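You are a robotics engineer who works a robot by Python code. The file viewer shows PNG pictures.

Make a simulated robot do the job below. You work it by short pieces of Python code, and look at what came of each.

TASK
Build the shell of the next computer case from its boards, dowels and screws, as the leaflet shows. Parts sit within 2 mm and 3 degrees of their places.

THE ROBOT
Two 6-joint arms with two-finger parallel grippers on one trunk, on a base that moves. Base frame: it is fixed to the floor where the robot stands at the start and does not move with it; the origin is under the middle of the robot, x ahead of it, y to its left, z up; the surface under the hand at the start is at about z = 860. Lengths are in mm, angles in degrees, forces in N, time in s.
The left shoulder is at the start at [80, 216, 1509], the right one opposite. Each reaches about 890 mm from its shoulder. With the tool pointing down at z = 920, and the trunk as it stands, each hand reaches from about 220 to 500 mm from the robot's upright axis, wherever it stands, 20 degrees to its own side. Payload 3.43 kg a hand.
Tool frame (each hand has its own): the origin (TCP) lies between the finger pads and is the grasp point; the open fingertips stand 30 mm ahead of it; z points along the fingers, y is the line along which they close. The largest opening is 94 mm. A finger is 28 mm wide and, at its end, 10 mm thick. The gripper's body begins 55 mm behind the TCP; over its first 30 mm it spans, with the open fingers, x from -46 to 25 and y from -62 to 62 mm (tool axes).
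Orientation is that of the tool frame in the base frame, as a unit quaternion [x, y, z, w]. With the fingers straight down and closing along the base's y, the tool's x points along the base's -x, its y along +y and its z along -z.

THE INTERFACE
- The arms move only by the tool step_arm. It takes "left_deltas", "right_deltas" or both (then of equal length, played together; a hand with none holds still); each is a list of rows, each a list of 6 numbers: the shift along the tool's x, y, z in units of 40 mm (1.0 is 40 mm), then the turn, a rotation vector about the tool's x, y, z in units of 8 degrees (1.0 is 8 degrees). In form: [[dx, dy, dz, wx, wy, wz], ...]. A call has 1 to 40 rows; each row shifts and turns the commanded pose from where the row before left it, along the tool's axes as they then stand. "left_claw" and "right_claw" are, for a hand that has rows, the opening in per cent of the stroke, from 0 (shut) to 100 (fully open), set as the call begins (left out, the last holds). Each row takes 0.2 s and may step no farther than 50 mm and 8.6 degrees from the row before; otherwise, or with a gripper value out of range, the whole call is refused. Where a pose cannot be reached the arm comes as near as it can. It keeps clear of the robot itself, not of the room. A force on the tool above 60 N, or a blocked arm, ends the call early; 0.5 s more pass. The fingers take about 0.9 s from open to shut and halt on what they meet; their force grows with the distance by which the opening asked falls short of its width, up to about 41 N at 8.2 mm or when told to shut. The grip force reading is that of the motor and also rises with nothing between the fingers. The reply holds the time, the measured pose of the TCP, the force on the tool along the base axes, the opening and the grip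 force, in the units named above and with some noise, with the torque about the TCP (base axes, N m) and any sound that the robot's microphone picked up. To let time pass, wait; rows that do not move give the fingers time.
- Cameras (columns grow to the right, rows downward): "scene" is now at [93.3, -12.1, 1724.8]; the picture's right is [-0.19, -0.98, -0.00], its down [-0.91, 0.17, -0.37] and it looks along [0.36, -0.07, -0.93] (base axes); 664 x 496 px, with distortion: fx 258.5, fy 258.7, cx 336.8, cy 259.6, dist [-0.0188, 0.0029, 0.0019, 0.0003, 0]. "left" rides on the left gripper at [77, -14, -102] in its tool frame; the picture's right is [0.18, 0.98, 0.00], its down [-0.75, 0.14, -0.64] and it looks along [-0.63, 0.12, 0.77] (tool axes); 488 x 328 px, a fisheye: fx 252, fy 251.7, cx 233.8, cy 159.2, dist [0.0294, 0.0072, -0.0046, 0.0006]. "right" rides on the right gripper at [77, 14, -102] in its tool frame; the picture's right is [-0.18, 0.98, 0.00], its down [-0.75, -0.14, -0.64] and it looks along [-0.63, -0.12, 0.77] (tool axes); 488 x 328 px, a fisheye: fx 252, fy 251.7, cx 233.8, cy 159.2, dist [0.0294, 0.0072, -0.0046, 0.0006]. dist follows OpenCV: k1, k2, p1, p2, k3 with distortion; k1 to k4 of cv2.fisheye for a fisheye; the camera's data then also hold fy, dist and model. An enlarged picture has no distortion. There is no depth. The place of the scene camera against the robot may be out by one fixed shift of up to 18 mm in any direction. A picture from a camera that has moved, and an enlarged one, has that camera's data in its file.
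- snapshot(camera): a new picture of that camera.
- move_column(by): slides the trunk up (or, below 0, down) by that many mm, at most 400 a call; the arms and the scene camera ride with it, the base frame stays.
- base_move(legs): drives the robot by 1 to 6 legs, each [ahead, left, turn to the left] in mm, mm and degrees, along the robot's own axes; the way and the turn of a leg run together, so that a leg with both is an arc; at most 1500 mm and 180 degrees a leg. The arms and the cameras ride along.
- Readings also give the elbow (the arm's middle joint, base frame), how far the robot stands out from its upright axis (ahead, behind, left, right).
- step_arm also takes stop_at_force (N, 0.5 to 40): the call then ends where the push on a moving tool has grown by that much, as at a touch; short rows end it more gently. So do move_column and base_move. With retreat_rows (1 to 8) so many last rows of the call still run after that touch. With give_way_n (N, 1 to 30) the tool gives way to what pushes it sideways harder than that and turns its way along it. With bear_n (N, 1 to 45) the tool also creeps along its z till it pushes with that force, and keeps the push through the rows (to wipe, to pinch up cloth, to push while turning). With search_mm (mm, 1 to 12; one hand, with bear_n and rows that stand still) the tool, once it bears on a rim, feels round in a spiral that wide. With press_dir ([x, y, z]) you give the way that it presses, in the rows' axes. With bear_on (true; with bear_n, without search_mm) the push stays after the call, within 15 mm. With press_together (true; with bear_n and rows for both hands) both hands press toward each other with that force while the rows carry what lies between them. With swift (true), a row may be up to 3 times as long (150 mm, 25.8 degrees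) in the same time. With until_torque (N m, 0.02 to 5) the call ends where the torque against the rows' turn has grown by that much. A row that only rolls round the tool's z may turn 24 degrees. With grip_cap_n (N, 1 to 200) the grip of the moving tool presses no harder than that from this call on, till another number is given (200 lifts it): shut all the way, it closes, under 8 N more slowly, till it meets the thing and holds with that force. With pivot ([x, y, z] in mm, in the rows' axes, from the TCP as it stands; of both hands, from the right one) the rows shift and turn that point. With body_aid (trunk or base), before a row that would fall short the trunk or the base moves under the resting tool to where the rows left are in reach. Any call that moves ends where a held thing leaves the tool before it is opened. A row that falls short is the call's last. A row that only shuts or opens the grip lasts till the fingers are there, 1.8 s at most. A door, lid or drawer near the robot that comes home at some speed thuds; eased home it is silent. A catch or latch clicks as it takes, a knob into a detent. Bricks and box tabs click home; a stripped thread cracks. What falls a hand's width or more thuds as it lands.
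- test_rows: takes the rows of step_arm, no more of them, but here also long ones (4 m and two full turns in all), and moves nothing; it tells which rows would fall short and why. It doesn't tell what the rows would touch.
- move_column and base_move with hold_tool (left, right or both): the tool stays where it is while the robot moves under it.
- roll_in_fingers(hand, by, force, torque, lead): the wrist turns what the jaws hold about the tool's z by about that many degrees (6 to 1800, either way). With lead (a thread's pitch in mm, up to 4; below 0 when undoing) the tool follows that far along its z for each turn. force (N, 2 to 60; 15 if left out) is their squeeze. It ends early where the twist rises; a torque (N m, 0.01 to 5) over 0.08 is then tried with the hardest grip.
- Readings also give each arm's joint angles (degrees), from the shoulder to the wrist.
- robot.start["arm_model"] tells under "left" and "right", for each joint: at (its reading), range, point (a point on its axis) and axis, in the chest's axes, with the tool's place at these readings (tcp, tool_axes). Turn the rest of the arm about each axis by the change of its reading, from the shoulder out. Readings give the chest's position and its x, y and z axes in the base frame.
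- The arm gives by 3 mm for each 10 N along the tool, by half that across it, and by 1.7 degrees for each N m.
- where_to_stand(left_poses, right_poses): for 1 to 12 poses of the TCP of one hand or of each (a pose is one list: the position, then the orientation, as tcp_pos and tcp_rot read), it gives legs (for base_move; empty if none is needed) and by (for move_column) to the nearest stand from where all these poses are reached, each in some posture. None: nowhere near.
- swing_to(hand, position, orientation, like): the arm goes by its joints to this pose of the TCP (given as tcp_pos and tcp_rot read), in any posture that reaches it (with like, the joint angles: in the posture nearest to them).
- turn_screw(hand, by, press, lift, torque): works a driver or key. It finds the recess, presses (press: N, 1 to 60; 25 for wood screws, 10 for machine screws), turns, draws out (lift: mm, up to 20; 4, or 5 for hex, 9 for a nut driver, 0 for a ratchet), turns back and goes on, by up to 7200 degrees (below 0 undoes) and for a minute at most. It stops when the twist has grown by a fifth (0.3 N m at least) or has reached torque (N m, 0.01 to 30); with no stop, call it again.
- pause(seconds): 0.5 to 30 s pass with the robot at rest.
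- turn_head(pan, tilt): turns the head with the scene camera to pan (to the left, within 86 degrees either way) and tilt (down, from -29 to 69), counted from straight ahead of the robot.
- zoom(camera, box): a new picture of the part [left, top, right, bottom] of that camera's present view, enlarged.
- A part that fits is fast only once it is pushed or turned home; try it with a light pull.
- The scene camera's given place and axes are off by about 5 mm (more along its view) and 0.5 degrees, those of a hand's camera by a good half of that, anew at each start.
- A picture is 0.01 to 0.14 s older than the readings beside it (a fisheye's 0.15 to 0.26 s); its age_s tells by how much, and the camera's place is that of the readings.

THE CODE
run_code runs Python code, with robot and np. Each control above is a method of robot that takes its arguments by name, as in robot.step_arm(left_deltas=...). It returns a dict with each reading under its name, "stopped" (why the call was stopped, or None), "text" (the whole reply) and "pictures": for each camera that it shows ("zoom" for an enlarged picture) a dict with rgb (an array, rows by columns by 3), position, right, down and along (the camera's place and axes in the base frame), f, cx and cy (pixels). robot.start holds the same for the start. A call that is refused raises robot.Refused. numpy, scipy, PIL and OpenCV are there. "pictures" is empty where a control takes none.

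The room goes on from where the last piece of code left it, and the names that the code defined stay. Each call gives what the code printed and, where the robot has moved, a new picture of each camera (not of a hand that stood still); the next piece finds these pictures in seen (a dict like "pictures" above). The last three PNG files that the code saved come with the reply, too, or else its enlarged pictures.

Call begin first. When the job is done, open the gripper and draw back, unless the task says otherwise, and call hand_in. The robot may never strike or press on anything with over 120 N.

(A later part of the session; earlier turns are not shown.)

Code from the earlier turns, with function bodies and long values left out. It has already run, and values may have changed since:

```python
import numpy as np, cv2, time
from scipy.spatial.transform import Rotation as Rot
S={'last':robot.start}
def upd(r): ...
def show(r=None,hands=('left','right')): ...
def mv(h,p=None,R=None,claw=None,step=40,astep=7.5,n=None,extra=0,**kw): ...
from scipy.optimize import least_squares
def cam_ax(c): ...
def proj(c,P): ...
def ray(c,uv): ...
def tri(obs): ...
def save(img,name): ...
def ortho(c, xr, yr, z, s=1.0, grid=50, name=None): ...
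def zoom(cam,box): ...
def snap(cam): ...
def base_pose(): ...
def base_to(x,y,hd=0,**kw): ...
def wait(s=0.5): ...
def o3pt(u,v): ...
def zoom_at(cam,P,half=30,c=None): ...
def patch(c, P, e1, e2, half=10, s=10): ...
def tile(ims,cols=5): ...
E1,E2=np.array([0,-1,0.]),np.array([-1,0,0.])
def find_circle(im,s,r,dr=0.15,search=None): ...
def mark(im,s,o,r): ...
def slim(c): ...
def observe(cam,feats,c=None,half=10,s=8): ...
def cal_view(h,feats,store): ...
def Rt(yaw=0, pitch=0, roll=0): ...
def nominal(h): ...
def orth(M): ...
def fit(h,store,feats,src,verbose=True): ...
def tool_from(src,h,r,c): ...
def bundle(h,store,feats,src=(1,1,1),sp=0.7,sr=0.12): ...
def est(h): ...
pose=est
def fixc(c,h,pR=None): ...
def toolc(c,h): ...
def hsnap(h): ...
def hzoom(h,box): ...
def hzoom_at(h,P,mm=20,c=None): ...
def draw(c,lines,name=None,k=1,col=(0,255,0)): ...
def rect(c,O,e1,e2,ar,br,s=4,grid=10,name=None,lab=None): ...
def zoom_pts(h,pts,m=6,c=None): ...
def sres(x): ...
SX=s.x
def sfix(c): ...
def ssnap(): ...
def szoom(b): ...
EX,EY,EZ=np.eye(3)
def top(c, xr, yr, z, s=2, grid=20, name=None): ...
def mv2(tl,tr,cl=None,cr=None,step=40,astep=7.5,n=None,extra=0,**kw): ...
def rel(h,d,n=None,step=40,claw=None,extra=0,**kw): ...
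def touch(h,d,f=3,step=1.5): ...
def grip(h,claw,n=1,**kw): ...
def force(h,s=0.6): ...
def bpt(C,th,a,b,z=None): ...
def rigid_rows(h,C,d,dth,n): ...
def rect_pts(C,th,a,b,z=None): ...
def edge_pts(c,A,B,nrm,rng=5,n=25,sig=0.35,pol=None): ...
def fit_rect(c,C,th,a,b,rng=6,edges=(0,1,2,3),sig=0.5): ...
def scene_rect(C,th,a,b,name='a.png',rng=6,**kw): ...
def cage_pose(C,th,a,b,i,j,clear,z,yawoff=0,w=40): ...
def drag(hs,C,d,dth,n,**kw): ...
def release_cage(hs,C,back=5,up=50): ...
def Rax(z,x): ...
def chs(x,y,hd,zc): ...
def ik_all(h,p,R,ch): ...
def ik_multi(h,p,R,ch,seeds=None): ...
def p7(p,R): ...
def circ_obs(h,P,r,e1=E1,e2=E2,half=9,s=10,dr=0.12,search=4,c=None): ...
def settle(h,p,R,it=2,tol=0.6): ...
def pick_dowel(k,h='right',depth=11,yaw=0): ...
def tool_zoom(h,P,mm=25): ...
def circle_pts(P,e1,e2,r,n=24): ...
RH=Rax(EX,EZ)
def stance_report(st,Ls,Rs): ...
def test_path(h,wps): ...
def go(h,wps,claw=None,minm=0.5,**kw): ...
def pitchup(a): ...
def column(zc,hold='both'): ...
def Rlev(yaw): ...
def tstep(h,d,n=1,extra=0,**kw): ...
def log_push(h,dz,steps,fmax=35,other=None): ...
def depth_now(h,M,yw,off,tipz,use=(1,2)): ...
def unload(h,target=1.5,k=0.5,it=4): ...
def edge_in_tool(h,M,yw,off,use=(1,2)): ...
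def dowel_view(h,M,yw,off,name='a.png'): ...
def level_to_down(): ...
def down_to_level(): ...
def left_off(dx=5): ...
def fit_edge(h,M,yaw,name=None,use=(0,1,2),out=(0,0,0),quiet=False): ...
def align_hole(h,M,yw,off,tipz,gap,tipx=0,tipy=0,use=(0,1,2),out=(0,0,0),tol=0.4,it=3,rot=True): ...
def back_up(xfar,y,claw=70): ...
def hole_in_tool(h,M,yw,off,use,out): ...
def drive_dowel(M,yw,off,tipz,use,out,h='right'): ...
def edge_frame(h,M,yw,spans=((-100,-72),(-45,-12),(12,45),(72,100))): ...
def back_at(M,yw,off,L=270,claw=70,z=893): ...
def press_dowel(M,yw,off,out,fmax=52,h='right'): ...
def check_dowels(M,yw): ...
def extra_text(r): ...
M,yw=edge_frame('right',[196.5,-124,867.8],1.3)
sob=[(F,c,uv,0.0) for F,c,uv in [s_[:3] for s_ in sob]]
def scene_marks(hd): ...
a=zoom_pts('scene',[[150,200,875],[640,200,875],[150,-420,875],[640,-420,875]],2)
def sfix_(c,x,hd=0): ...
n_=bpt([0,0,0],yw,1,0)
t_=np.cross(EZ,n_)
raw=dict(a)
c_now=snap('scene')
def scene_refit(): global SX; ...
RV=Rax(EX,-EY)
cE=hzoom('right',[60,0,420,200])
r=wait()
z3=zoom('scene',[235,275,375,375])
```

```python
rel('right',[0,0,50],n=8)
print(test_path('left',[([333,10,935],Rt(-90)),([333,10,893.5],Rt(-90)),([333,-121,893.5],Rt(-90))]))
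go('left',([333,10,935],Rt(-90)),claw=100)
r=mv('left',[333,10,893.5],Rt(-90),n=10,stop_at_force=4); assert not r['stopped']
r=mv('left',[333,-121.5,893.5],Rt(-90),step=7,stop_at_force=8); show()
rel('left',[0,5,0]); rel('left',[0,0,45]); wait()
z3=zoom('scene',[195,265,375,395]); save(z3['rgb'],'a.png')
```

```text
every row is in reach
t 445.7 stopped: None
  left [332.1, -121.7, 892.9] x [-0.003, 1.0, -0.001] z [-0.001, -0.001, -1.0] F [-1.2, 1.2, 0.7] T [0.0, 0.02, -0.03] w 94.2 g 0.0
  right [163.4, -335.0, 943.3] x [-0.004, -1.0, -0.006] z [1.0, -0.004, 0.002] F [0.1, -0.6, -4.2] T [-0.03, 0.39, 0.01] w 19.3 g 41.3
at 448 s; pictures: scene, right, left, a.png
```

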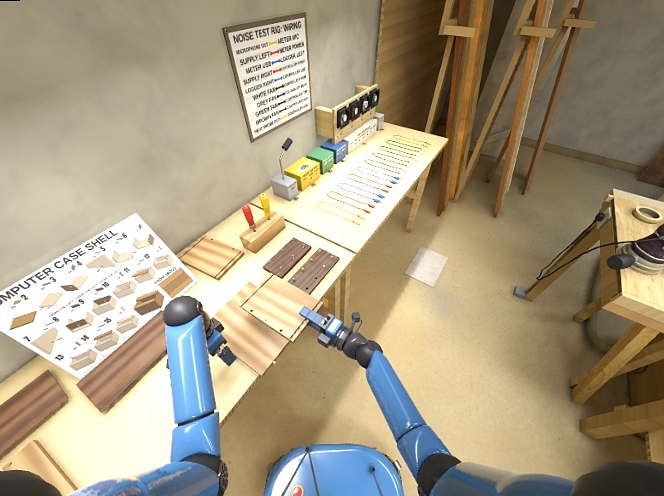

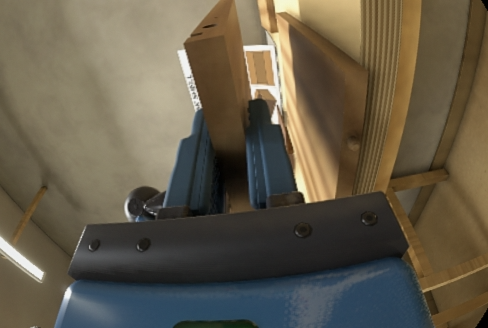

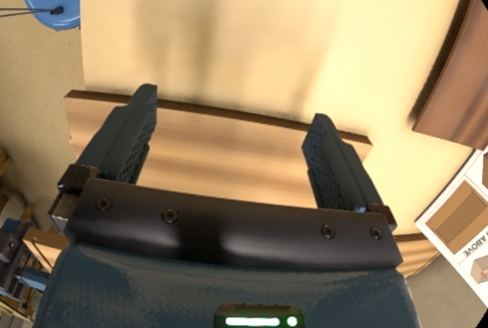

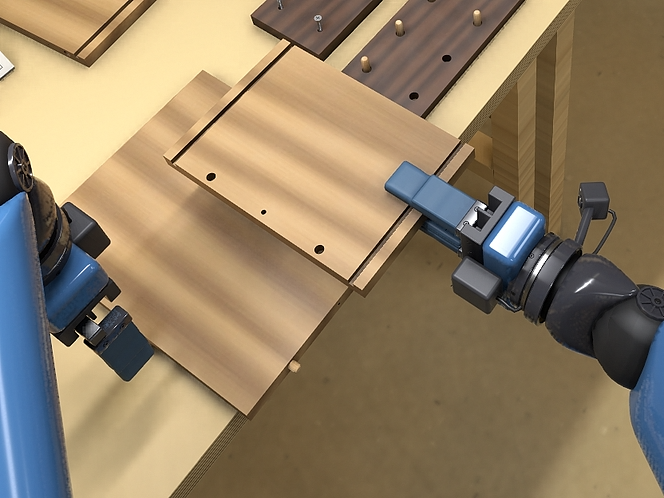

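```python
go('right',([-20,-450,943],RV),step=25)
go('left',([172,-245,935],Rt(0)),claw=70)
r=mv('left',[172,-245,894],Rt(0),n=10,stop_at_force=4); assert not r['stopped']
r=mv('left',[240-13.5,-245,894],Rt(0),step=5,stop_at_force=8); show()
rel('left',[-5,0,0]); rel('left',[0,0,45]); go('left',([420,130,940],Rt(0)),claw=45); wait()
Cb,thb=scene_rect([375,-245,875],90,220,270,rng=6)
```

```text
t 458.1 stopped: None
  left [226.9, -244.4, 894.5] x [-1.0, -0.002, 0.006] z [-0.006, -0.0, -1.0] F [-2.5, -0.6, 0.6] T [-0.05, 0.03, -0.1] w 66.1 g 0.5
  right [-20.1, -449.5, 945.1] x [0.004, -1.0, 0.004] z [1.0, 0.004, -0.0] F [-0.7, -0.2, -3.8] T [-0.08, 0.37, -0.01] w 19.3 g 40.6
rect [ 376.32 -244.42  875.  ] 89.91 n 100 med 0.13
at 463 s; pictures: scene, right, left, a.png
```

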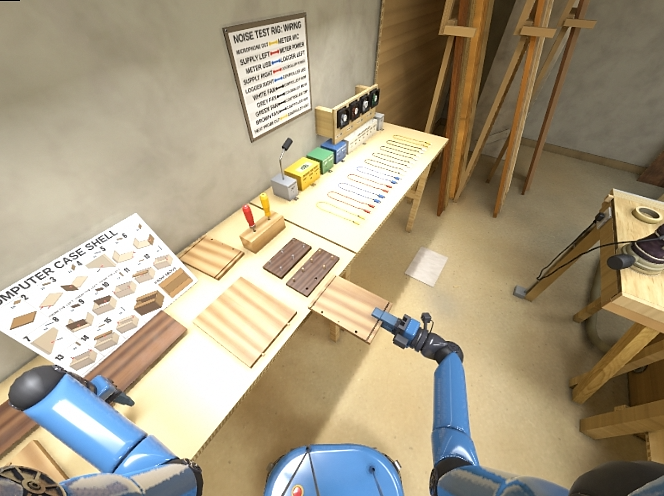

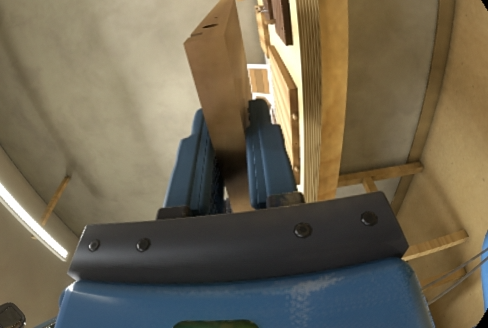

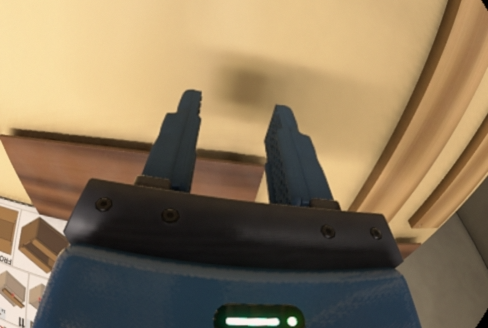

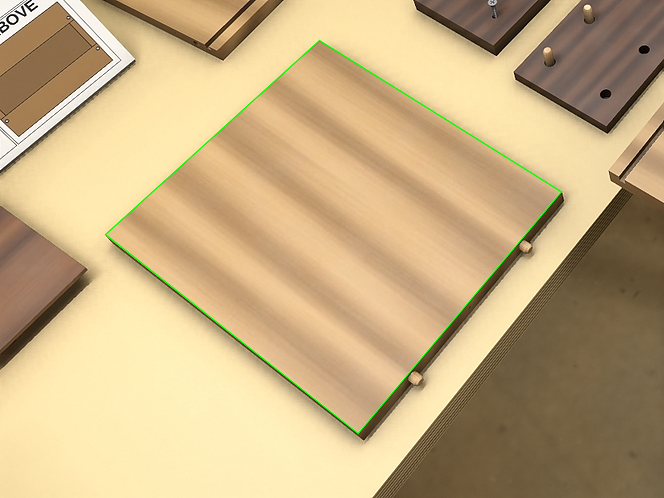

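```python
for st in((-200,190,-57,1490),(-200,150,-50,1490),(-170,200,-57,1490),(-200,120,-45,1490)):
    stance_report(st,[([325,-60,z_],Rt(0)) for z_ in (1005,1050)]+[([222,-244,1005],Rt(-90)),([222,-244,1030],Rt(-90))],[([225,-60,950],RH),([150,-60,965],RH),([120,-244,880],RH)])
```

```text
(-200, 190, -57, 1490)
   l [325, -60, 1005] [([12, 12, 96, 0, -109, 45], 6)] wrist(robot) [496.0, 304.0]
   l [325, -60, 1050] [] wrist(robot) [496.0, 304.0]
   l [222, -244, 1005] [([-11, 28, 72, 0, -100, -22], 15)] wrist(robot) [594.0, 118.0]
   l [222, -244, 1030] [([-11, 29, 76, 0, -105, -22], 10)] wrist(robot) [594.0, 118.0]
   r [225, -60, 950] [([-47, 11, 48, 160, -32, 17], 4), ([-47, 11, 48, -20, 32, -163], 9)] wrist(robot) [329.0, 48.0]
   r [150, -60, 965] [([-44, -4, 70, 150, -27, 27], 14), ([-44, -4, 70, -30, 27, -153], 19)] wrist(robot) [289.0, -15.0]
   r [120, -244, 880] [] wrist(robot) [427.0, -140.0]
(-200, 150, -50, 1490)
   l [325, -60, 1005] [([7, 12, 97, 0, -109, 43], 6)] wrist(robot) [498.0, 267.0]
   l [325, -60, 1050] [] wrist(robot) [498.0, 267.0]
   l [222, -244, 1005] [([-16, 27, 75, 0, -101, -24], 14)] wrist(robot) [573.0, 70.0]
   l [222, -244, 1030] [([-16, 27, 78, 0, -106, -24], 9)] wrist(robot) [573.0, 70.0]
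   r [225, -60, 950] [] wrist(robot) [302.0, 34.0]
   r [150, -60, 965] [] wrist(robot) [254.0, -24.0]
   r [120, -244, 880] [([-10, 15, 25, 132, -61, 28], 23), ([-10, 15, 25, -48, 61, -152], 20)] wrist(robot) [376.0, -165.0]
(-170, 200, -57, 1490)
   l [325, -60, 1005] [([8, 10, 99, 0, -109, 49], 6)] wrist(robot) [488.0, 274.0]
   l [325, -60, 1050] [] wrist(robot) [488.0, 274.0]
   l [222, -244, 1005] [([-14, 28, 72, 0, -101, -19], 14)] wrist(robot) [586.0, 87.0]
   l [222, -244, 1030] [([-14, 29, 76, 0, -105, -19], 10)] wrist(robot) [586.0, 87.0]
   r [225, -60, 950] [([-44, 6, 56, 154, -31, 23], 10), ([-44, 6, 56, -26, 31, -157], 15)] wrist(robot) [322.0, 18.0]
   r [150, -60, 965] [([-40, -8, 74, 143, -29, 33], 21), ([-40, -8, 74, -37, 29, -147], 25)] wrist(robot) [281.0, -45.0]
   r [120, -244, 880] [] wrist(robot) [419.0, -171.0]
(-200, 120, -45, 1490)
   l [325, -60, 1005] [([4, 11, 98, 0, -109, 41], 6)] wrist(robot) [499.0, 244.0]
   l [325, -60, 1050] [] wrist(robot) [499.0, 244.0]
   l [222, -244, 1005] [([-20, 25, 77, 0, -102, -25], 13)] wrist(robot) [556.0, 41.0]
   l [222, -244, 1030] [([-20, 26, 80, 0, -106, -25], 9)] wrist(robot) [556.0, 41.0]
   r [225, -60, 950] [([-50, 3, 60, 11, 28, 170], 2)] wrist(robot) [283.0, 28.0]
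   r [150, -60, 965] [([-52, -11, 77, -164, -25, -15], 0), ([-52, -11, 77, 16, 25, 165], 7)] wrist(robot) [230.0, -25.0]
   r [120, -244, 880] [([-9, 4, 40, 134, -56, 30], 30), ([-9, 4, 40, -46, 56, -150], 22)] wrist(robot) [339.0, -176.0]
at 463 s; pictures: none, as the robot has not moved
```

```python
go('right',([-20,-420,950],RH),astep=5)
base_to(-170,200,-57)
column(1490,None); show()
go('right',[([60,-150,990],RH),([225,-60,965],RH)],step=30); wait(); show(hands=['right']); print(S['last']['right_mean force'])
z3=zoom('scene',[170,290,350,425]); save(z3['rgb'],'a.png')
```

```text
base [-170.4  194.7  -56.2] [-167.6, 195.7, -55.9]
column [-168.9, 195.3, 1488.7] None 
t 470.7 stopped: None
  left [422.9, 276.7, 995.3] x [-1.0, 0.004, 0.002] z [-0.002, 0.0, -1.0] F [-0.9, -0.1, -1.0] T [0.03, 0.03, 0.02] w 42.1 g 0.2
  right [-19.8, -273.4, 1006.2] x [0.003, -0.001, 1.0] z [1.0, 0.001, -0.003] F [-1.3, -0.5, -3.3] T [-0.01, 0.34, 0.01] w 19.3 g 40.9
t 474.8 stopped: None
  right [225.4, -59.0, 964.5] x [0.003, 0.0, 1.0] z [1.0, 0.0, -0.003] F [1.0, 0.3, -3.0] T [0.01, 0.34, 0.03] w 19.3 g 41.2
[0.08, -0.15, -3.4]
at 475 s; pictures: scene, right, left, a.png
```

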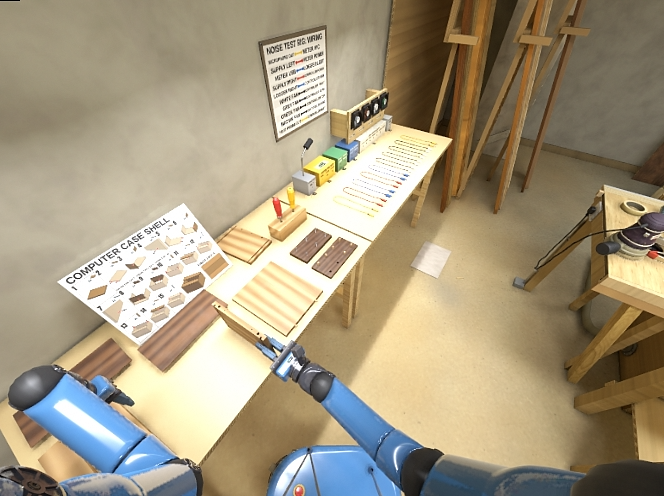

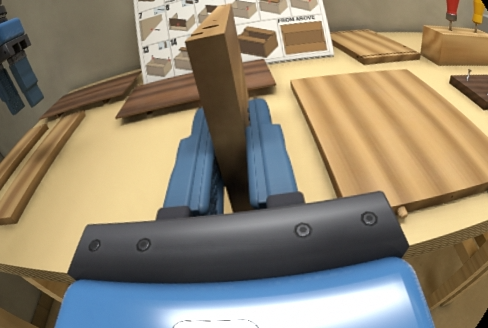

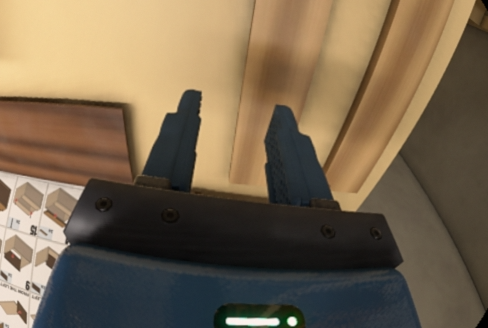

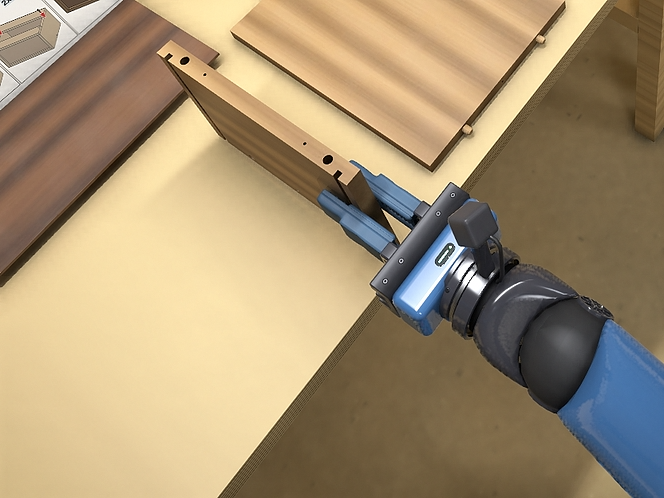

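```python
r=touch('right',[0,0,-20],2,0.8); print(force('right'),pose('right')[0],S['last']['right_wrist_torque'])
grip('right',27,2); wait(); 
z3=szoom([200,285,310,385])
ims=[];HS=[]
for a_,r_ in((-85,4),(-55,1.35),(55,1.35),(85,4)):
    P=np.array([325.5+a_,-59.5,1010]); im=patch(z3,P,E1,E2,12,6); o,rr,sc,res=find_circle(im,6,r_,0.1); ims.append(mark(im,6,o,rr)); HS.append(P+o[0]*E1+o[1]*E2); print(HS[-1],rr,sc)
save(tile(ims),'a.png')
```

```text
> stopped in row 13 (right hand): the force on the tool changed by as much as was asked; the commanded pose now lies on the row's line, as far along as the tool got 
[-0.17  0.24 -2.34] [224.   -58.99 956.27] [-0.03, 0.12, 0.01]
  grip right 25.2 0.1  
[ 247.56  -59.34 1010.  ] 3.927885703868269 0.07757606357336044
[ 272.66  -59.29 1010.  ] 1.2215841240441498 0.07878280431032181
[ 389.15  -58.74 1010.  ] 1.2252839799946889 0.07583364099264145
[ 414.22  -58.67 1010.  ] 3.8870315320748765 0.07865196466445923
at 481 s; pictures: scene, right, a.png
```

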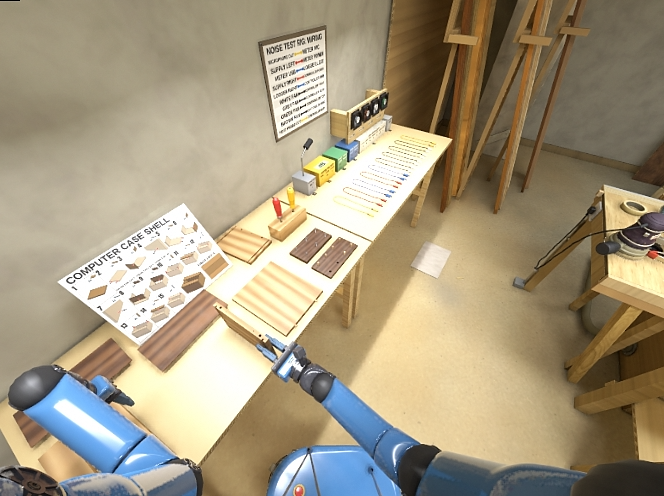

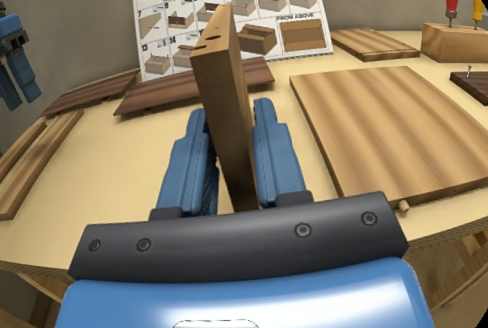

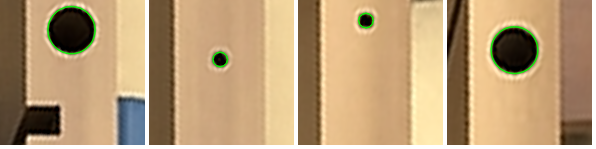

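```python
go('left',[([440,100,1046],Rt(0)),([395,-59,1046],Rt(0))],claw=50)
r=mv('left',[395,-59,1003],Rt(0),n=8,stop_at_force=3); assert not r['stopped']
r=mv('left',[331,-59,1000],Rt(0),n=10,stop_at_force=3); assert not r['stopped']
settle('left',[331,-59,1000],Rt(0.2),2)
grip('left',0); print(force('left'),pose('left')[0]); PLgrip=pose('left')
grip('right',60,2); rel('right',[-70,0,0],n=5); wait(); show()
```

```text
wp [ 440.  100. 1046.] q [  34.85   12.48    0.    104.03   -0.01 -116.52   21.34] worst -1.5
  wp [ 395.  -59. 1046.] q [  13.97   19.4     0.     94.02   -0.01 -113.44   42.23] worst -1.5
Traceback (most recent call last):
  File "code70", line 2, in <module>
    go('left',[([440,100,1046],Rt(0)),([395,-59,1046],Rt(0))],claw=50)
    ~~^^^^^^^^^^^^^^^^^^^^^^^^^^^^^^^^^^^^^^^^^^^^^^^^^^^^^^^^^^^^^^^^
  File "code43", line 11, in go
    path_ok(h,wps,True); raise RuntimeError('path not in reach %.1f %s'%(w,t))
                         ^^^^^^^^^^^^^^^^^^^^^^^^^^^^^^^^^^^^^^^^^^^^^^^^^^^^^
RuntimeError: path not in reach -1.5 left hand would fall short: row 2 (row 2: joint 5 at its end (1 is at the shoulder); short by 23.0 mm and 0.0 degrees; another posture of the arm reaches the last pose; with body_aid the robot looks for a place from which the rows are in reach)
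at 481 s; pictures: scene
```

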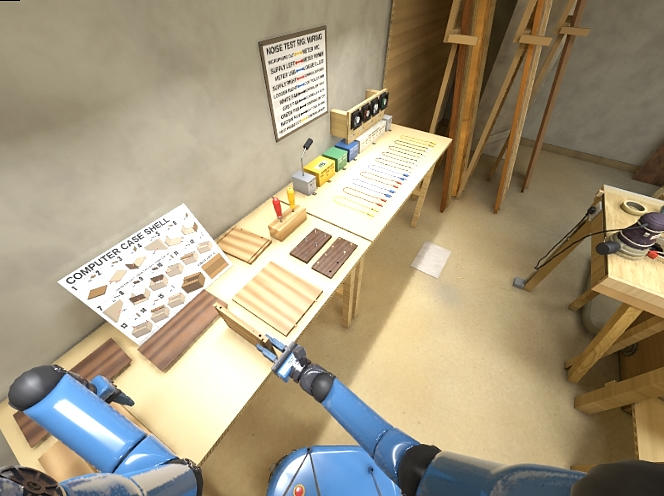

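```python
go('left',[([480,100,1003],Rt(0)),([478,-59,1003],Rt(0))],claw=50); wait(); print(pose('left')[0])
r=mv('left',[331,-59,1000],Rt(0),n=16,stop_at_force=3); assert not r['stopped']
settle('left',[331,-59,1000],Rt(0.2),2)
grip('left',0); print(force('left'),pose('left')[0]); PLgrip=pose('left')
grip('right',60,2); rel('right',[-70,0,0],n=5); wait(); show()
```

```text
[ 481.69  -60.45 1002.04]
  grip left 19.2 40.7  
[ 0.23 -0.45  0.51] [ 329.82  -59.45 1000.97]
  grip right 56.1 0.1  
t 497.8 stopped: None
  left [329.4, -59.0, 1000.1] x [-1.0, 0.002, -0.002] z [0.002, 0.004, -1.0] F [0.8, 0.3, -0.5] T [-0.03, -0.04, 0.01] w 19.2 g 40.8
  right [156.4, -58.2, 955.9] x [-0.006, -0.001, 1.0] z [1.0, -0.004, 0.006] F [0.2, -0.3, -0.4] T [0.03, 0.03, 0.0] w 56.1 g 0.0
at 498 s; pictures: scene, right, left
```

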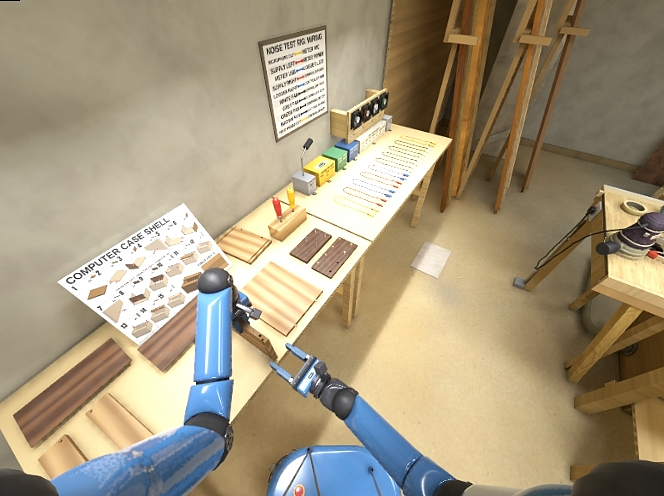

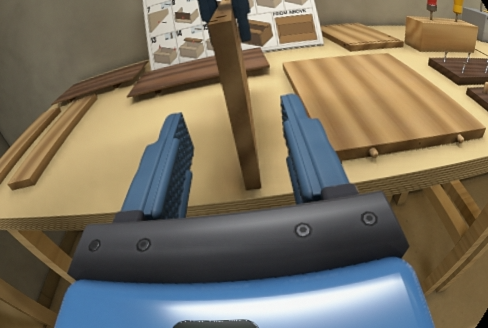

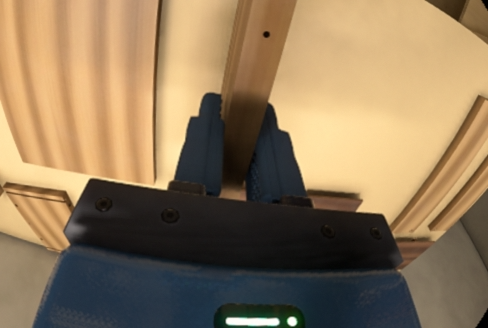

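```python
go('right',([50,-130,900],RH),claw=100)
p,R=pose('left'); go('left',(p+[0,0,26],R))
base_to(-100,80,-57); column(1480,'both'); show()
go('right',([150,-244,875],RH)); wait()
M,yw=edge_frame('right',[241.3,-244.4,867.8],-0.1); dowel_view('right',M,yw,-60,None);dowel_view('right',M,yw,60,None)
PRfix=pose('right'); print(PRfix[0])
```

```text
base [-100.5   79.   -56.2] [-103.3, 80.3, -55.9]
column [-100.1, 79.5, 1483.2] None 
t 503.5 stopped: None
  left [400.6, -175.5, 1026.5] x [-1.0, 0.004, -0.002] z [0.002, 0.004, -1.0] F [-0.7, 0.2, -3.3] T [0.01, 0.01, 0.0] w 19.2 g 41.0
  right [118.5, -248.2, 900.9] x [0.006, 0.004, 1.0] z [1.0, 0.004, -0.006] F [-0.4, -0.2, 0.5] T [-0.01, -0.03, -0.02] w 93.8 g 0.1
edge [ 240.38 -245.29  867.66] 0.08 32 0.22
  dowel stands out 8.36 r 2.81 sc 0.042
  dowel stands out 8.35 r 2.83 sc 0.035
[ 150.43 -243.29  875.39]
at 505 s; pictures: scene, right, left, 1323_zoom.png, 1325_zoom.png, 1327_zoom.png
```

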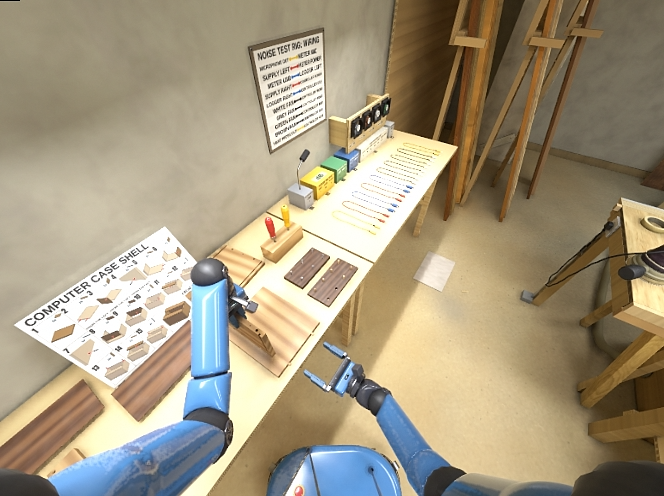

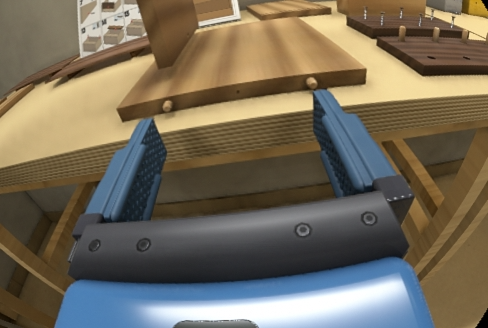

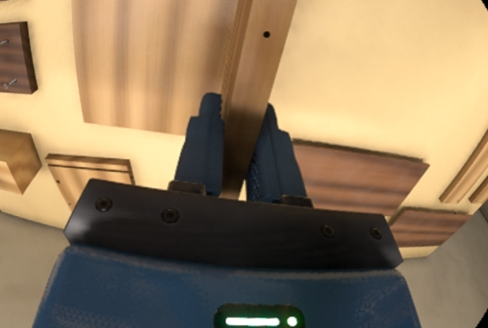

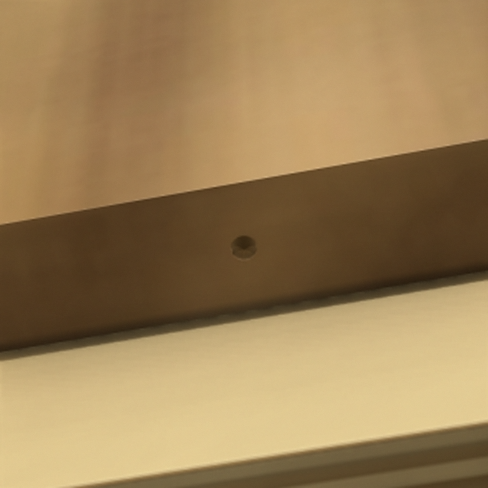

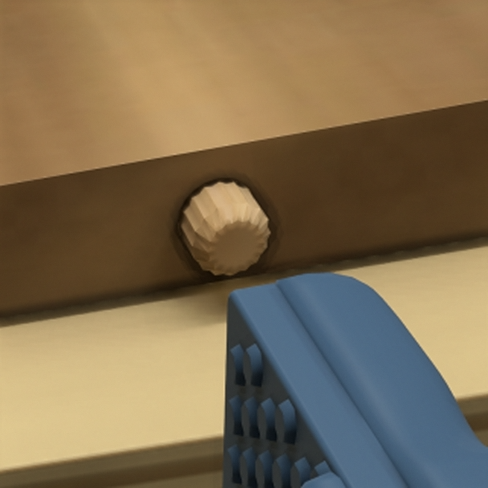

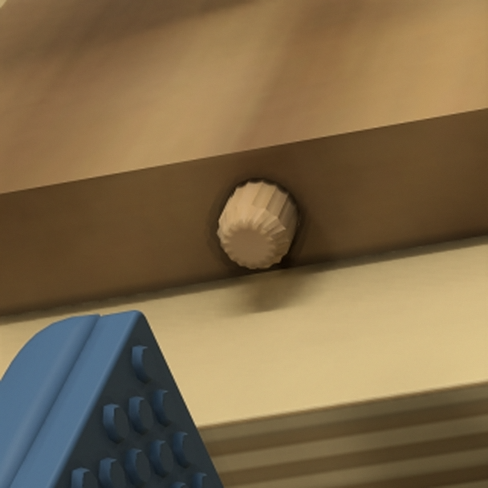

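```python
_est=est
FROZEN={}
def est(h): 
    if h in FROZEN: return FROZEN[h][0].copy(),FROZEN[h][1]
    return _est(h)
pose=est
FROZEN['right']=PRfix
pg,Rg=PLgrip
RL=Rot.from_euler('z',-90-0.2+yw,degrees=True)*Rg
go('left',[([330,-220,1026],Rot.from_euler('z',-45,degrees=True)*Rg),([221,-244.3,1026],RL)],step=25,astep=5)
settle('left',[221,-244.3,1020],RL,2)
r=mv('left',[221,-244.3,1003],RL,n=8,stop_at_force=2); wait(); print(pose('left')[0],S['last']['left_mean force'])
cE=hzoom('right',[40,30,440,200]); rect(cE,[213.5,0,867.5],-EY,EZ,(120,370),(-20,50),4,10,'a.png');
```

```text
wp [ 330. -220. 1026.] q [  -3.71   10.97    0.    103.87   -0.15 -114.79   14.73] worst 0.2
  wp [ 221.  -244.3 1026. ] q [ -19.54    8.11    0.    107.62   -0.13 -115.65  -14.55] worst -0.6
Traceback (most recent call last):
  File "code73", line 11, in <module>
    go('left',[([330,-220,1026],Rot.from_euler('z',-45,degrees=True)*Rg),([221,-244.3,1026],RL)],step=25,astep=5)
    ~~^^^^^^^^^^^^^^^^^^^^^^^^^^^^^^^^^^^^^^^^^^^^^^^^^^^^^^^^^^^^^^^^^^^^^^^^^^^^^^^^^^^^^^^^^^^^^^^^^^^^^^^^^^^
  File "code43", line 11, in go
    path_ok(h,wps,True); raise RuntimeError('path not in reach %.1f %s'%(w,t))
                         ^^^^^^^^^^^^^^^^^^^^^^^^^^^^^^^^^^^^^^^^^^^^^^^^^^^^^
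RuntimeError: path not in reach -0.6 every row is in reach
at 505 s; pictures: scene
```

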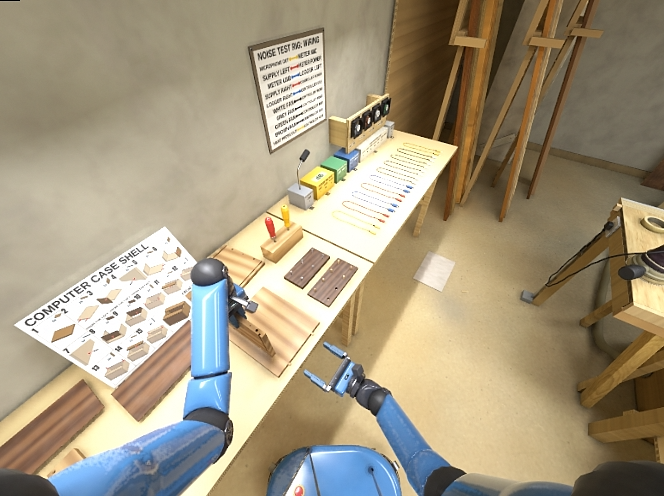

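```python
FROZEN.clear()
column(1503,'both'); wait(1.0)
M,yw=edge_frame('right',M,yw); PRfix=pose('right'); FROZEN['right']=PRfix
RL=Rot.from_euler('z',-90-0.2+yw,degrees=True)*Rg
go('left',[([330,-230,1025],Rot.from_euler('z',-45,degrees=True)*Rg),([221,-244.3,1025],RL)],step=25,astep=5)
settle('left',[221,-244.3,1020],RL,2)
r=mv('left',[221,-244.3,1003],RL,n=8,stop_at_force=2); wait(); print(pose('left')[0],S['last']['left_mean force'],_est('right')[0]-PRfix[0])
cE=hzoom('right',[40,30,440,200]); rect(cE,[213.5,0,867.5],-EY,EZ,(120,370),(-20,50),4,10,'a.png');
```

```text
column [-99.9, 80.2, 1501.6] None 
edge [ 239.77 -245.03  867.65] 0.16 32 0.05
[ 221.65 -244.42 1002.37] [-0.29, -0.11, -3.21] [ 0.41 -0.62  0.36]
at 516 s; pictures: scene, right, left, a.png
```

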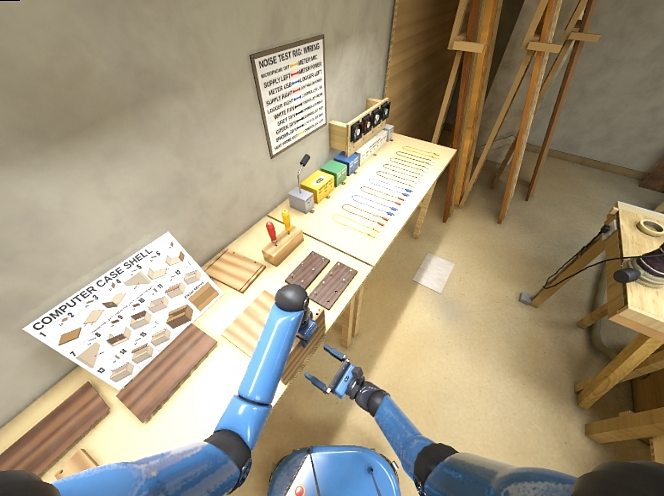

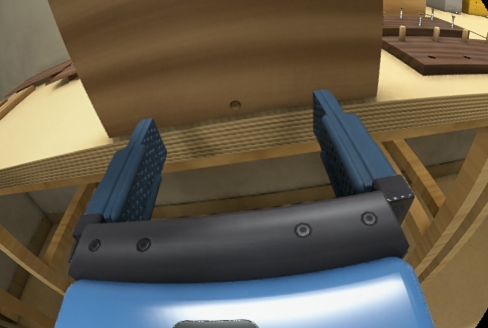

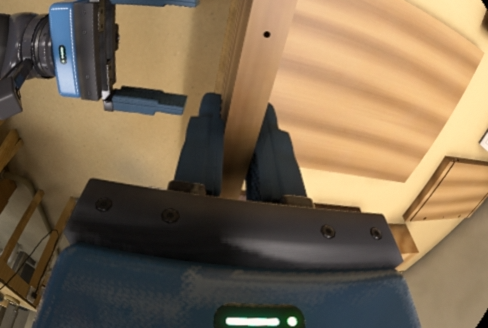

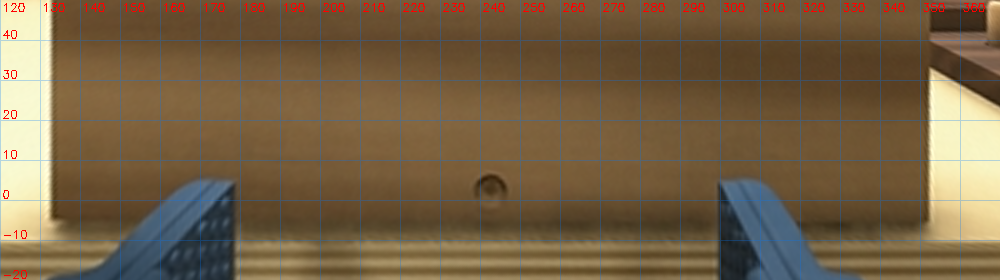

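```python
def side_frame(h,Sx,yw,name=None):
    """Sx: countersink on the side's outer face; gives it and the yaw, from the countersink and both ends"""
    c=hsnap(h); Sx=np.array(Sx,float); roll=0
    for it in range(2):
        n=bpt([0,0,0],yw,1,0);t=np.cross(EZ,n); D=[]
        for sg in(1,-1):
            A=Sx+t*110*sg; zz=hzoom_at(h,A+[0,0,15],30,c)
            pts,st=edge_pts(zz,A+[0,0,-4],A+[0,0,36],t*sg,5,10,0.25); D+=[(zz['position'],p,sg) for p,s_ in zip(pts,st) if s_>10]
        o=circ_obs(h,Sx,4.1,-t,-EZ,half=10,s=10,dr=0.08,search=5,c=c)
        def f(x):
            n_=bpt([0,0,0],x[3],1,0);t_=np.cross(EZ,n_); r_=[]
            for C_,p,sg in D:
                d=p-C_; q=C_+d*((x[:3]-C_)@n_)/(d@n_); r_.append(((q-x[:3])@t_+np.radians(x[4])*(q[2]-x[2])-110*sg)/0.1)
            return np.r_[r_,np.cross(x[:3]-o['c']['position'],ray(o['c'],o['uv'])[0])/0.05,(x[3]-yw)/2]
        s=least_squares(f,np.r_[Sx,yw,0],loss='soft_l1'); Sx=s.x[:3];y2=s.x[3];roll=s.x[4]
    print('side',Sx,'yaw',round(y2,2),'roll',round(roll,2),len(D),np.median(np.abs(s.fun)).round(2),round(o['r'],2),round(o['sc'],3))
    if name: save(o['im'],name)
    return Sx,y2
Sx,ys=side_frame('right',[214,-242.5,870],yw,'a.png')
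n_=bpt([0,0,0],yw,1,0);t_=np.cross(EZ,n_)
for i in range(3):
    e=(M-Sx)@t_; print('lateral',round(e,2))
    if abs(e)<0.3: break
    rel('left',t_*e); wait(); Sx,ys=side_frame('right',Sx+t_*e,yw)
```

```text
side [ 213.66 -242.63  869.42] yaw 0.17 roll 0.25 20 0.18 4.2 0.059
lateral -2.48
side [ 212.76 -244.81  868.96] yaw 0.11 roll 0.13 20 0.19 4.2 0.06
lateral -0.29
at 518 s; pictures: scene, a.png
```

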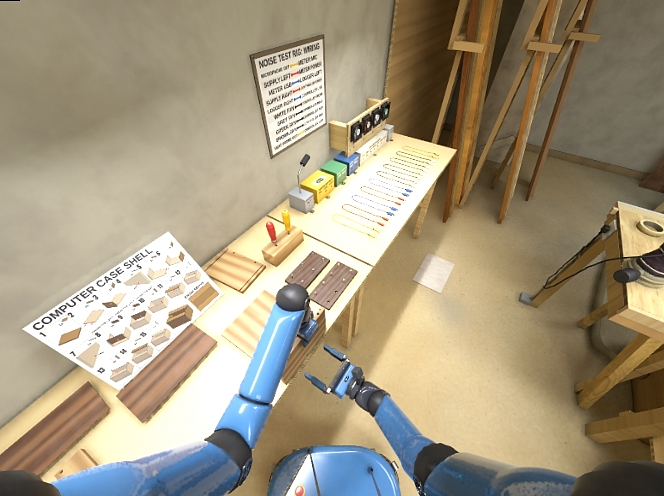

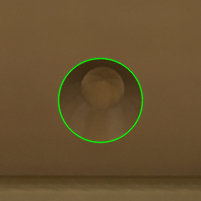

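```python
for i in range(5):
    rel('left',[0,0,-0.7]); F=force('left'); print(F,S['last']['left_wrist_torque'])
    if F[2]>-2.2: break
Sx,ys=side_frame('right',Sx-[0,0,1.2],yw)
for i in range(4):
    e=(M-Sx)@t_
    rel('left',n_*1.7+t_*(e if abs(e)>0.25 else 0),n=2); F=force('left'); print(F,S['last']['left_wrist_torque'],pose('left')[0])
    Sx,ys=side_frame('right',Sx+n_*1.5,yw)
z3=szoom([215,270,345,400]); save(z3['rgb'],'a.png')
```

```text
[-0.29  0.13 -3.74] [0.02, 0.01, 0.0]
[-0.05  0.46 -3.  ] [-0.08, -0.02, 0.01]
[-0.1   0.34  0.96] [0.35, -0.04, -0.02]
side [ 212.48 -245.52  867.84] yaw 0.15 roll -0.1 20 0.2 4.2 0.061
[-1.23 -1.45  1.11] [-0.05, 0.12, -0.01] [ 222.12 -246.55 1001.01]
side [ 213.67 -244.49  868.1 ] yaw 0.14 roll -0.07 20 0.27 4.21 0.062
[-1.57  0.99  0.63] [0.01, 0.14, -0.02] [ 223.52 -246.49 1001.39]
side [ 214.93 -244.95  868.01] yaw 0.03 roll -0.02 20 0.81 4.22 0.062
[-1.37 -0.37  0.82] [0.32, 0.11, 0.13] [ 226.21 -246.51 1000.8 ]
side [ 216.46 -244.97  868.14] yaw 0.08 roll -0.05 20 0.6 4.22 0.062
[-1.33 -0.57  0.35] [0.01, 0.13, -0.04] [ 227.43 -247.62 1000.78]
side [ 218.11 -244.97  868.15] yaw 0.12 roll 0.27 20 0.62 4.22 0.063
at 526 s; pictures: scene, right, left, a.png
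```

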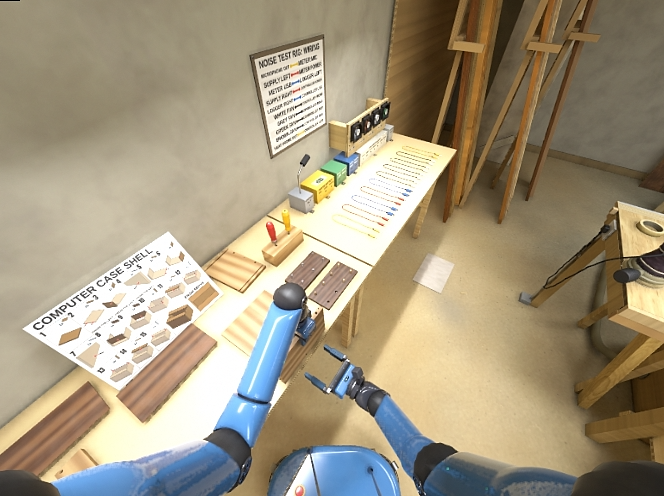

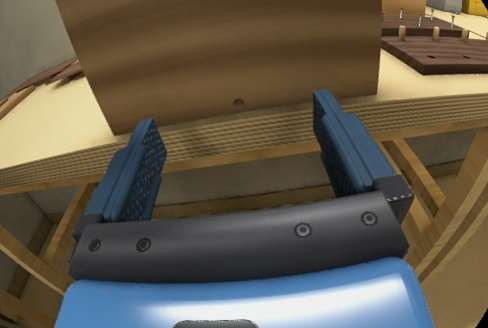

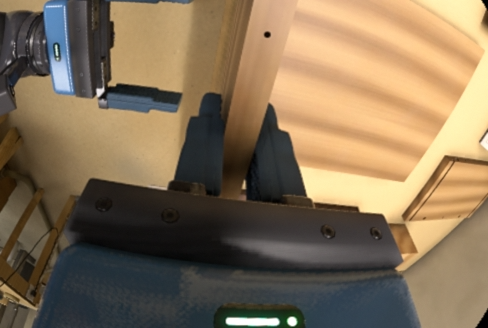

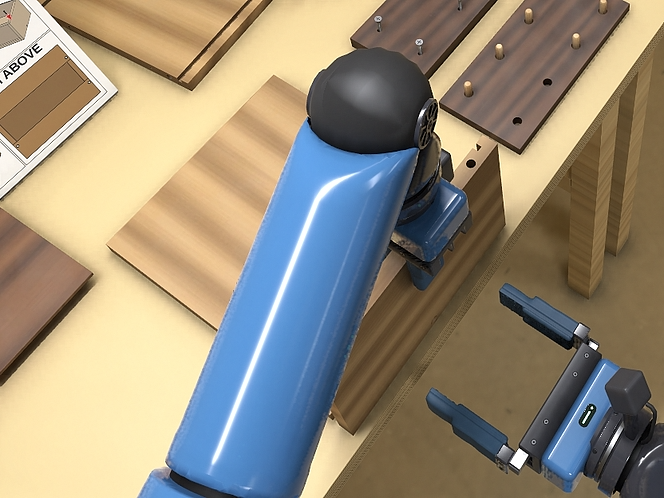

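```python
for i in range(4):
    rel('left',n_*1.5,n=2); F=force('left'); print(F,S['last']['left_wrist_torque'],pose('left')[0])
    Sx,ys=side_frame('right',Sx+n_*1.2,yw)
    if F[0]<-2.8: break
zl=zoom('left',[230,0,350,120]); save(zl['rgb'],'a.png')
z3=szoom([215,270,345,400]); save(z3['rgb'],'b.png')
```

```text
[-2.16 -0.32  0.66] [-0.01, 0.23, -0.03] [ 228.76 -247.24 1001.44]
side [ 219.4  -244.78  868.07] yaw 0.06 roll 0.34 20 0.66 4.23 0.063
[-2.09 -0.5   0.49] [-0.11, 0.19, -0.01] [ 228.8  -247.28 1001.42]
side [ 219.42 -244.8   868.07] yaw 0.04 roll 0.4 20 0.53 4.22 0.064
[-3.92 -0.09  0.96] [-0.05, 0.34, -0.06] [ 230.11 -247.02 1000.69]
side [ 219.82 -244.75  868.06] yaw 0.06 roll 0.57 20 0.74 4.23 0.063
at 529 s; pictures: scene, right, a.png, b.png
```

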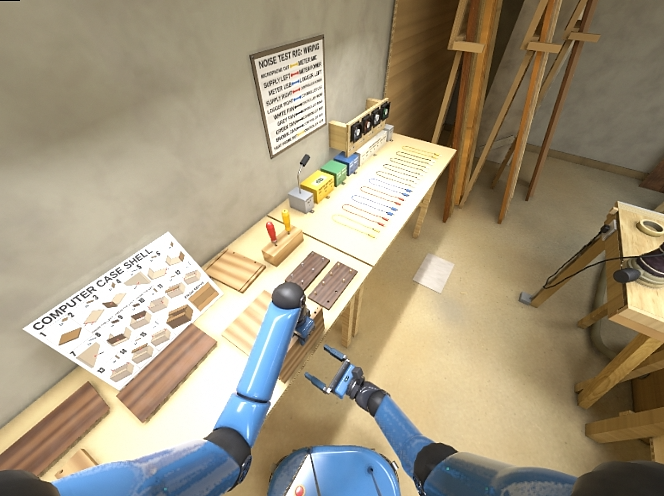

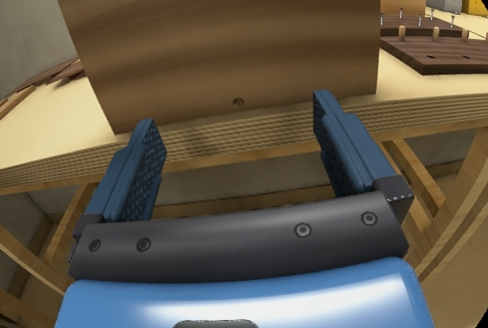

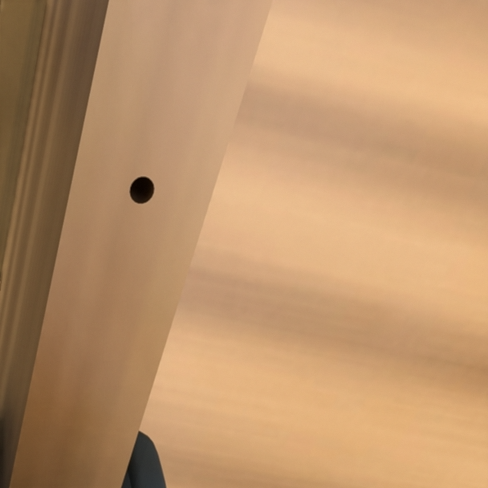

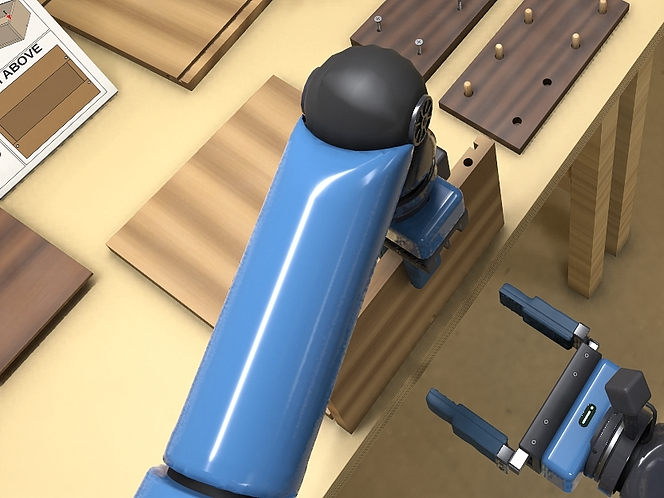

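```python
rel('left',-n_*2.5,n=2); print(force('left'),S['last']['left_wrist_torque'])
grip('left',55,2); Sx,ys=side_frame('right',Sx,yw)
p,R=pose('left'); r=mv('left',[p[0],-320,1002],R,n=6,stop_at_force=3); assert not r['stopped']
go('left',[([p[0],-335,1048],R),([330,-335,1040],R),([420,-270,960],Rt(-30))])
FROZEN.clear(); column(1450,'both')
back_at(M,yw,0,claw=100); show()
z3=szoom([190,250,345,400]); save(z3['rgb'],'b.png')
Sx,ys=side_frame('right',Sx,yw)
```

```text
[-2.14 -0.91  0.33] [-0.03, 0.2, -0.04]
  grip left 52.1 0.0  
side [ 218.91 -244.79  868.06] yaw -0.04 roll -0.05 20 0.13 4.2 0.065
column [-100.8, 79.7, 1449.8] None 
t 547.8 stopped: None
  left [523.3, -244.6, 894.8] x [-1.0, -0.002, -0.002] z [0.002, 0.002, -1.0] F [0.5, -0.2, 0.9] T [0.02, 0.02, -0.04] w 93.8 g 0.2
  right [150.6, -243.8, 875.1] x [-0.003, -0.003, 1.0] z [1.0, 0.003, 0.003] F [-0.1, -0.4, -0.3] T [0.03, 0.01, 0.02] w 93.8 g 0.1
side [ 219.07 -245.44  868.03] yaw 0.04 roll 0.05 20 0.08 4.2 0.064
at 548 s; pictures: scene, right, left, b.png
```

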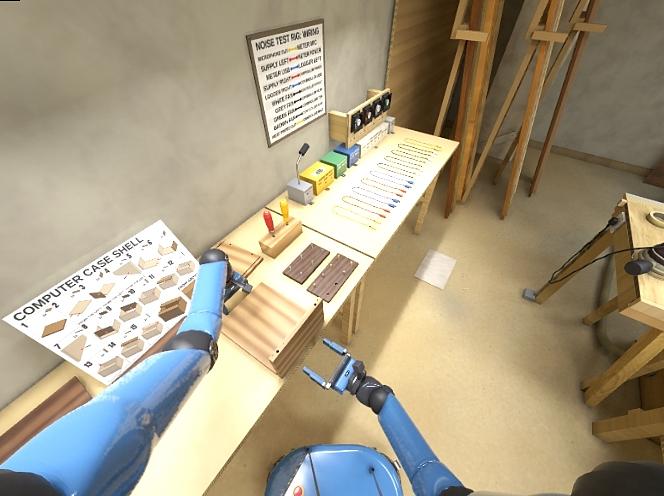

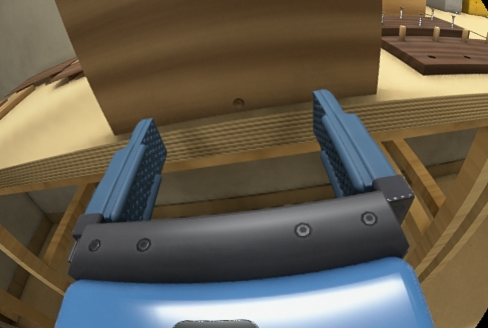

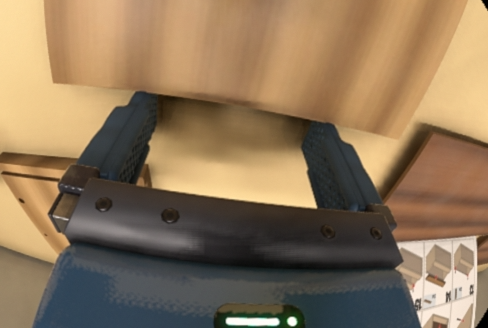

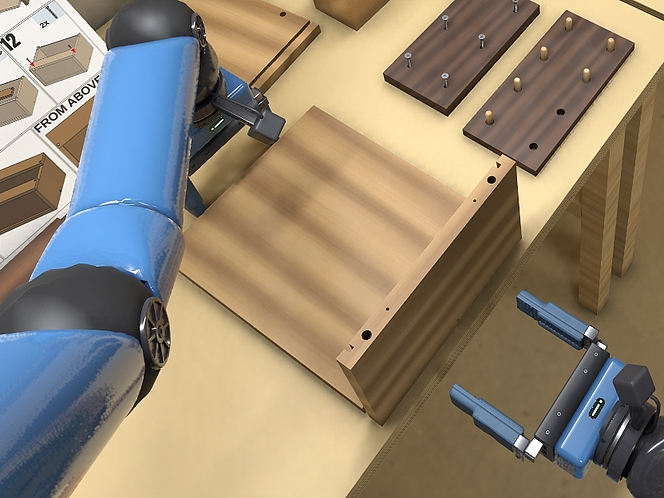

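```python
def push_side(Sx,yw,fmax=42):
    n=bpt([0,0,0],yw,1,0); R=Rot.from_rotvec(np.cross(EZ,n)*np.radians(-5))*Rlev(yw)
    T=np.array(Sx)-n*(31.1+4); T[2]=879.5
    go('right',(T-n*10,R),claw=100); settle('right',T,R,2); f=0
    for i in range(25):
        r=rel('right',n*(3 if f<fmax-6 else 1.5),n=3,extra=3)
        if r['stopped']: break
        F=np.array(r['right_mean force']); f=-F@n; pr,Rr=pose('right');pl,Rl=pose('left')
        gap=((pl+Rl.apply([14,0,22]))-(pr+Rr.apply([-14,0,30])))@n-285
        print('  F',F,'gap %.1f'%gap,pr,r['left_wrist_force'],extra_text(r))
        if f>fmax-1.5: break
    return n
n_=push_side(Sx,yw)
z3=szoom([245,335,305,395]); save(z3['rgb'],'b.png')
```

```text
F [ 0.11 -0.21  0.03] gap 6.1 [ 186.81 -245.52  878.56] [-0.4, 0.1, -0.3] 
  F [-1.87  0.63  0.03] gap 3.9 [ 188.73 -244.85  877.78] [-0.1, 0.9, -0.7] 
  F [-6.07  0.83  0.29] gap 3.8 [ 190.06 -245.    878.66] [2.5, 0.2, -0.1] 
  F [-10.67  -0.14   2.81] gap 3.6 [ 191.33 -244.23  878.49] [6.3, 0.6, -0.6] 
  F [-14.27  -1.04   5.07] gap 3.7 [ 191.85 -244.19  878.04] [7.7, 0.8, -1.7] 
  F [-16.81  -0.65   4.73] gap 2.3 [ 194.89 -244.45  877.57] [12.0, 0.6, -1.2] 
  F [-19.38  -0.2    5.41] gap 2.5 [ 196.09 -244.71  877.54] [12.9, 0.2, -3.0] 
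  F [-21.11  -0.58   4.85] gap 1.8 [ 197.82 -244.98  877.9 ] [16.4, 0.3, -3.6] 
  F [-26.16   0.2    5.88] gap 0.9 [ 200.09 -244.23  877.49] [20.8, 1.4, -2.6] 
  F [-30.62  -1.15   9.89] gap -0.2 [ 201.51 -244.27  878.47] [24.0, 0.8, -2.4] 
  F [-33.85  -1.34   9.49] gap -0.4 [ 203.39 -244.29  877.67] [27.2, 0.5, -3.2] 
  F [-38.3   -1.    12.44] gap -0.8 [ 204.86 -243.42  877.11] [29.1, 0.2, -2.5] 
  F [-39.17  -0.47  11.13] gap -1.6 [ 206.14 -243.59  877.32] [31.7, 0.7, -3.0] 
  F [-41.31  -1.    12.05] gap -1.6 [ 206.44 -243.51  877.26] [32.7, 0.7, -1.9]
at 570 s; pictures: scene, right, left, b.png
```

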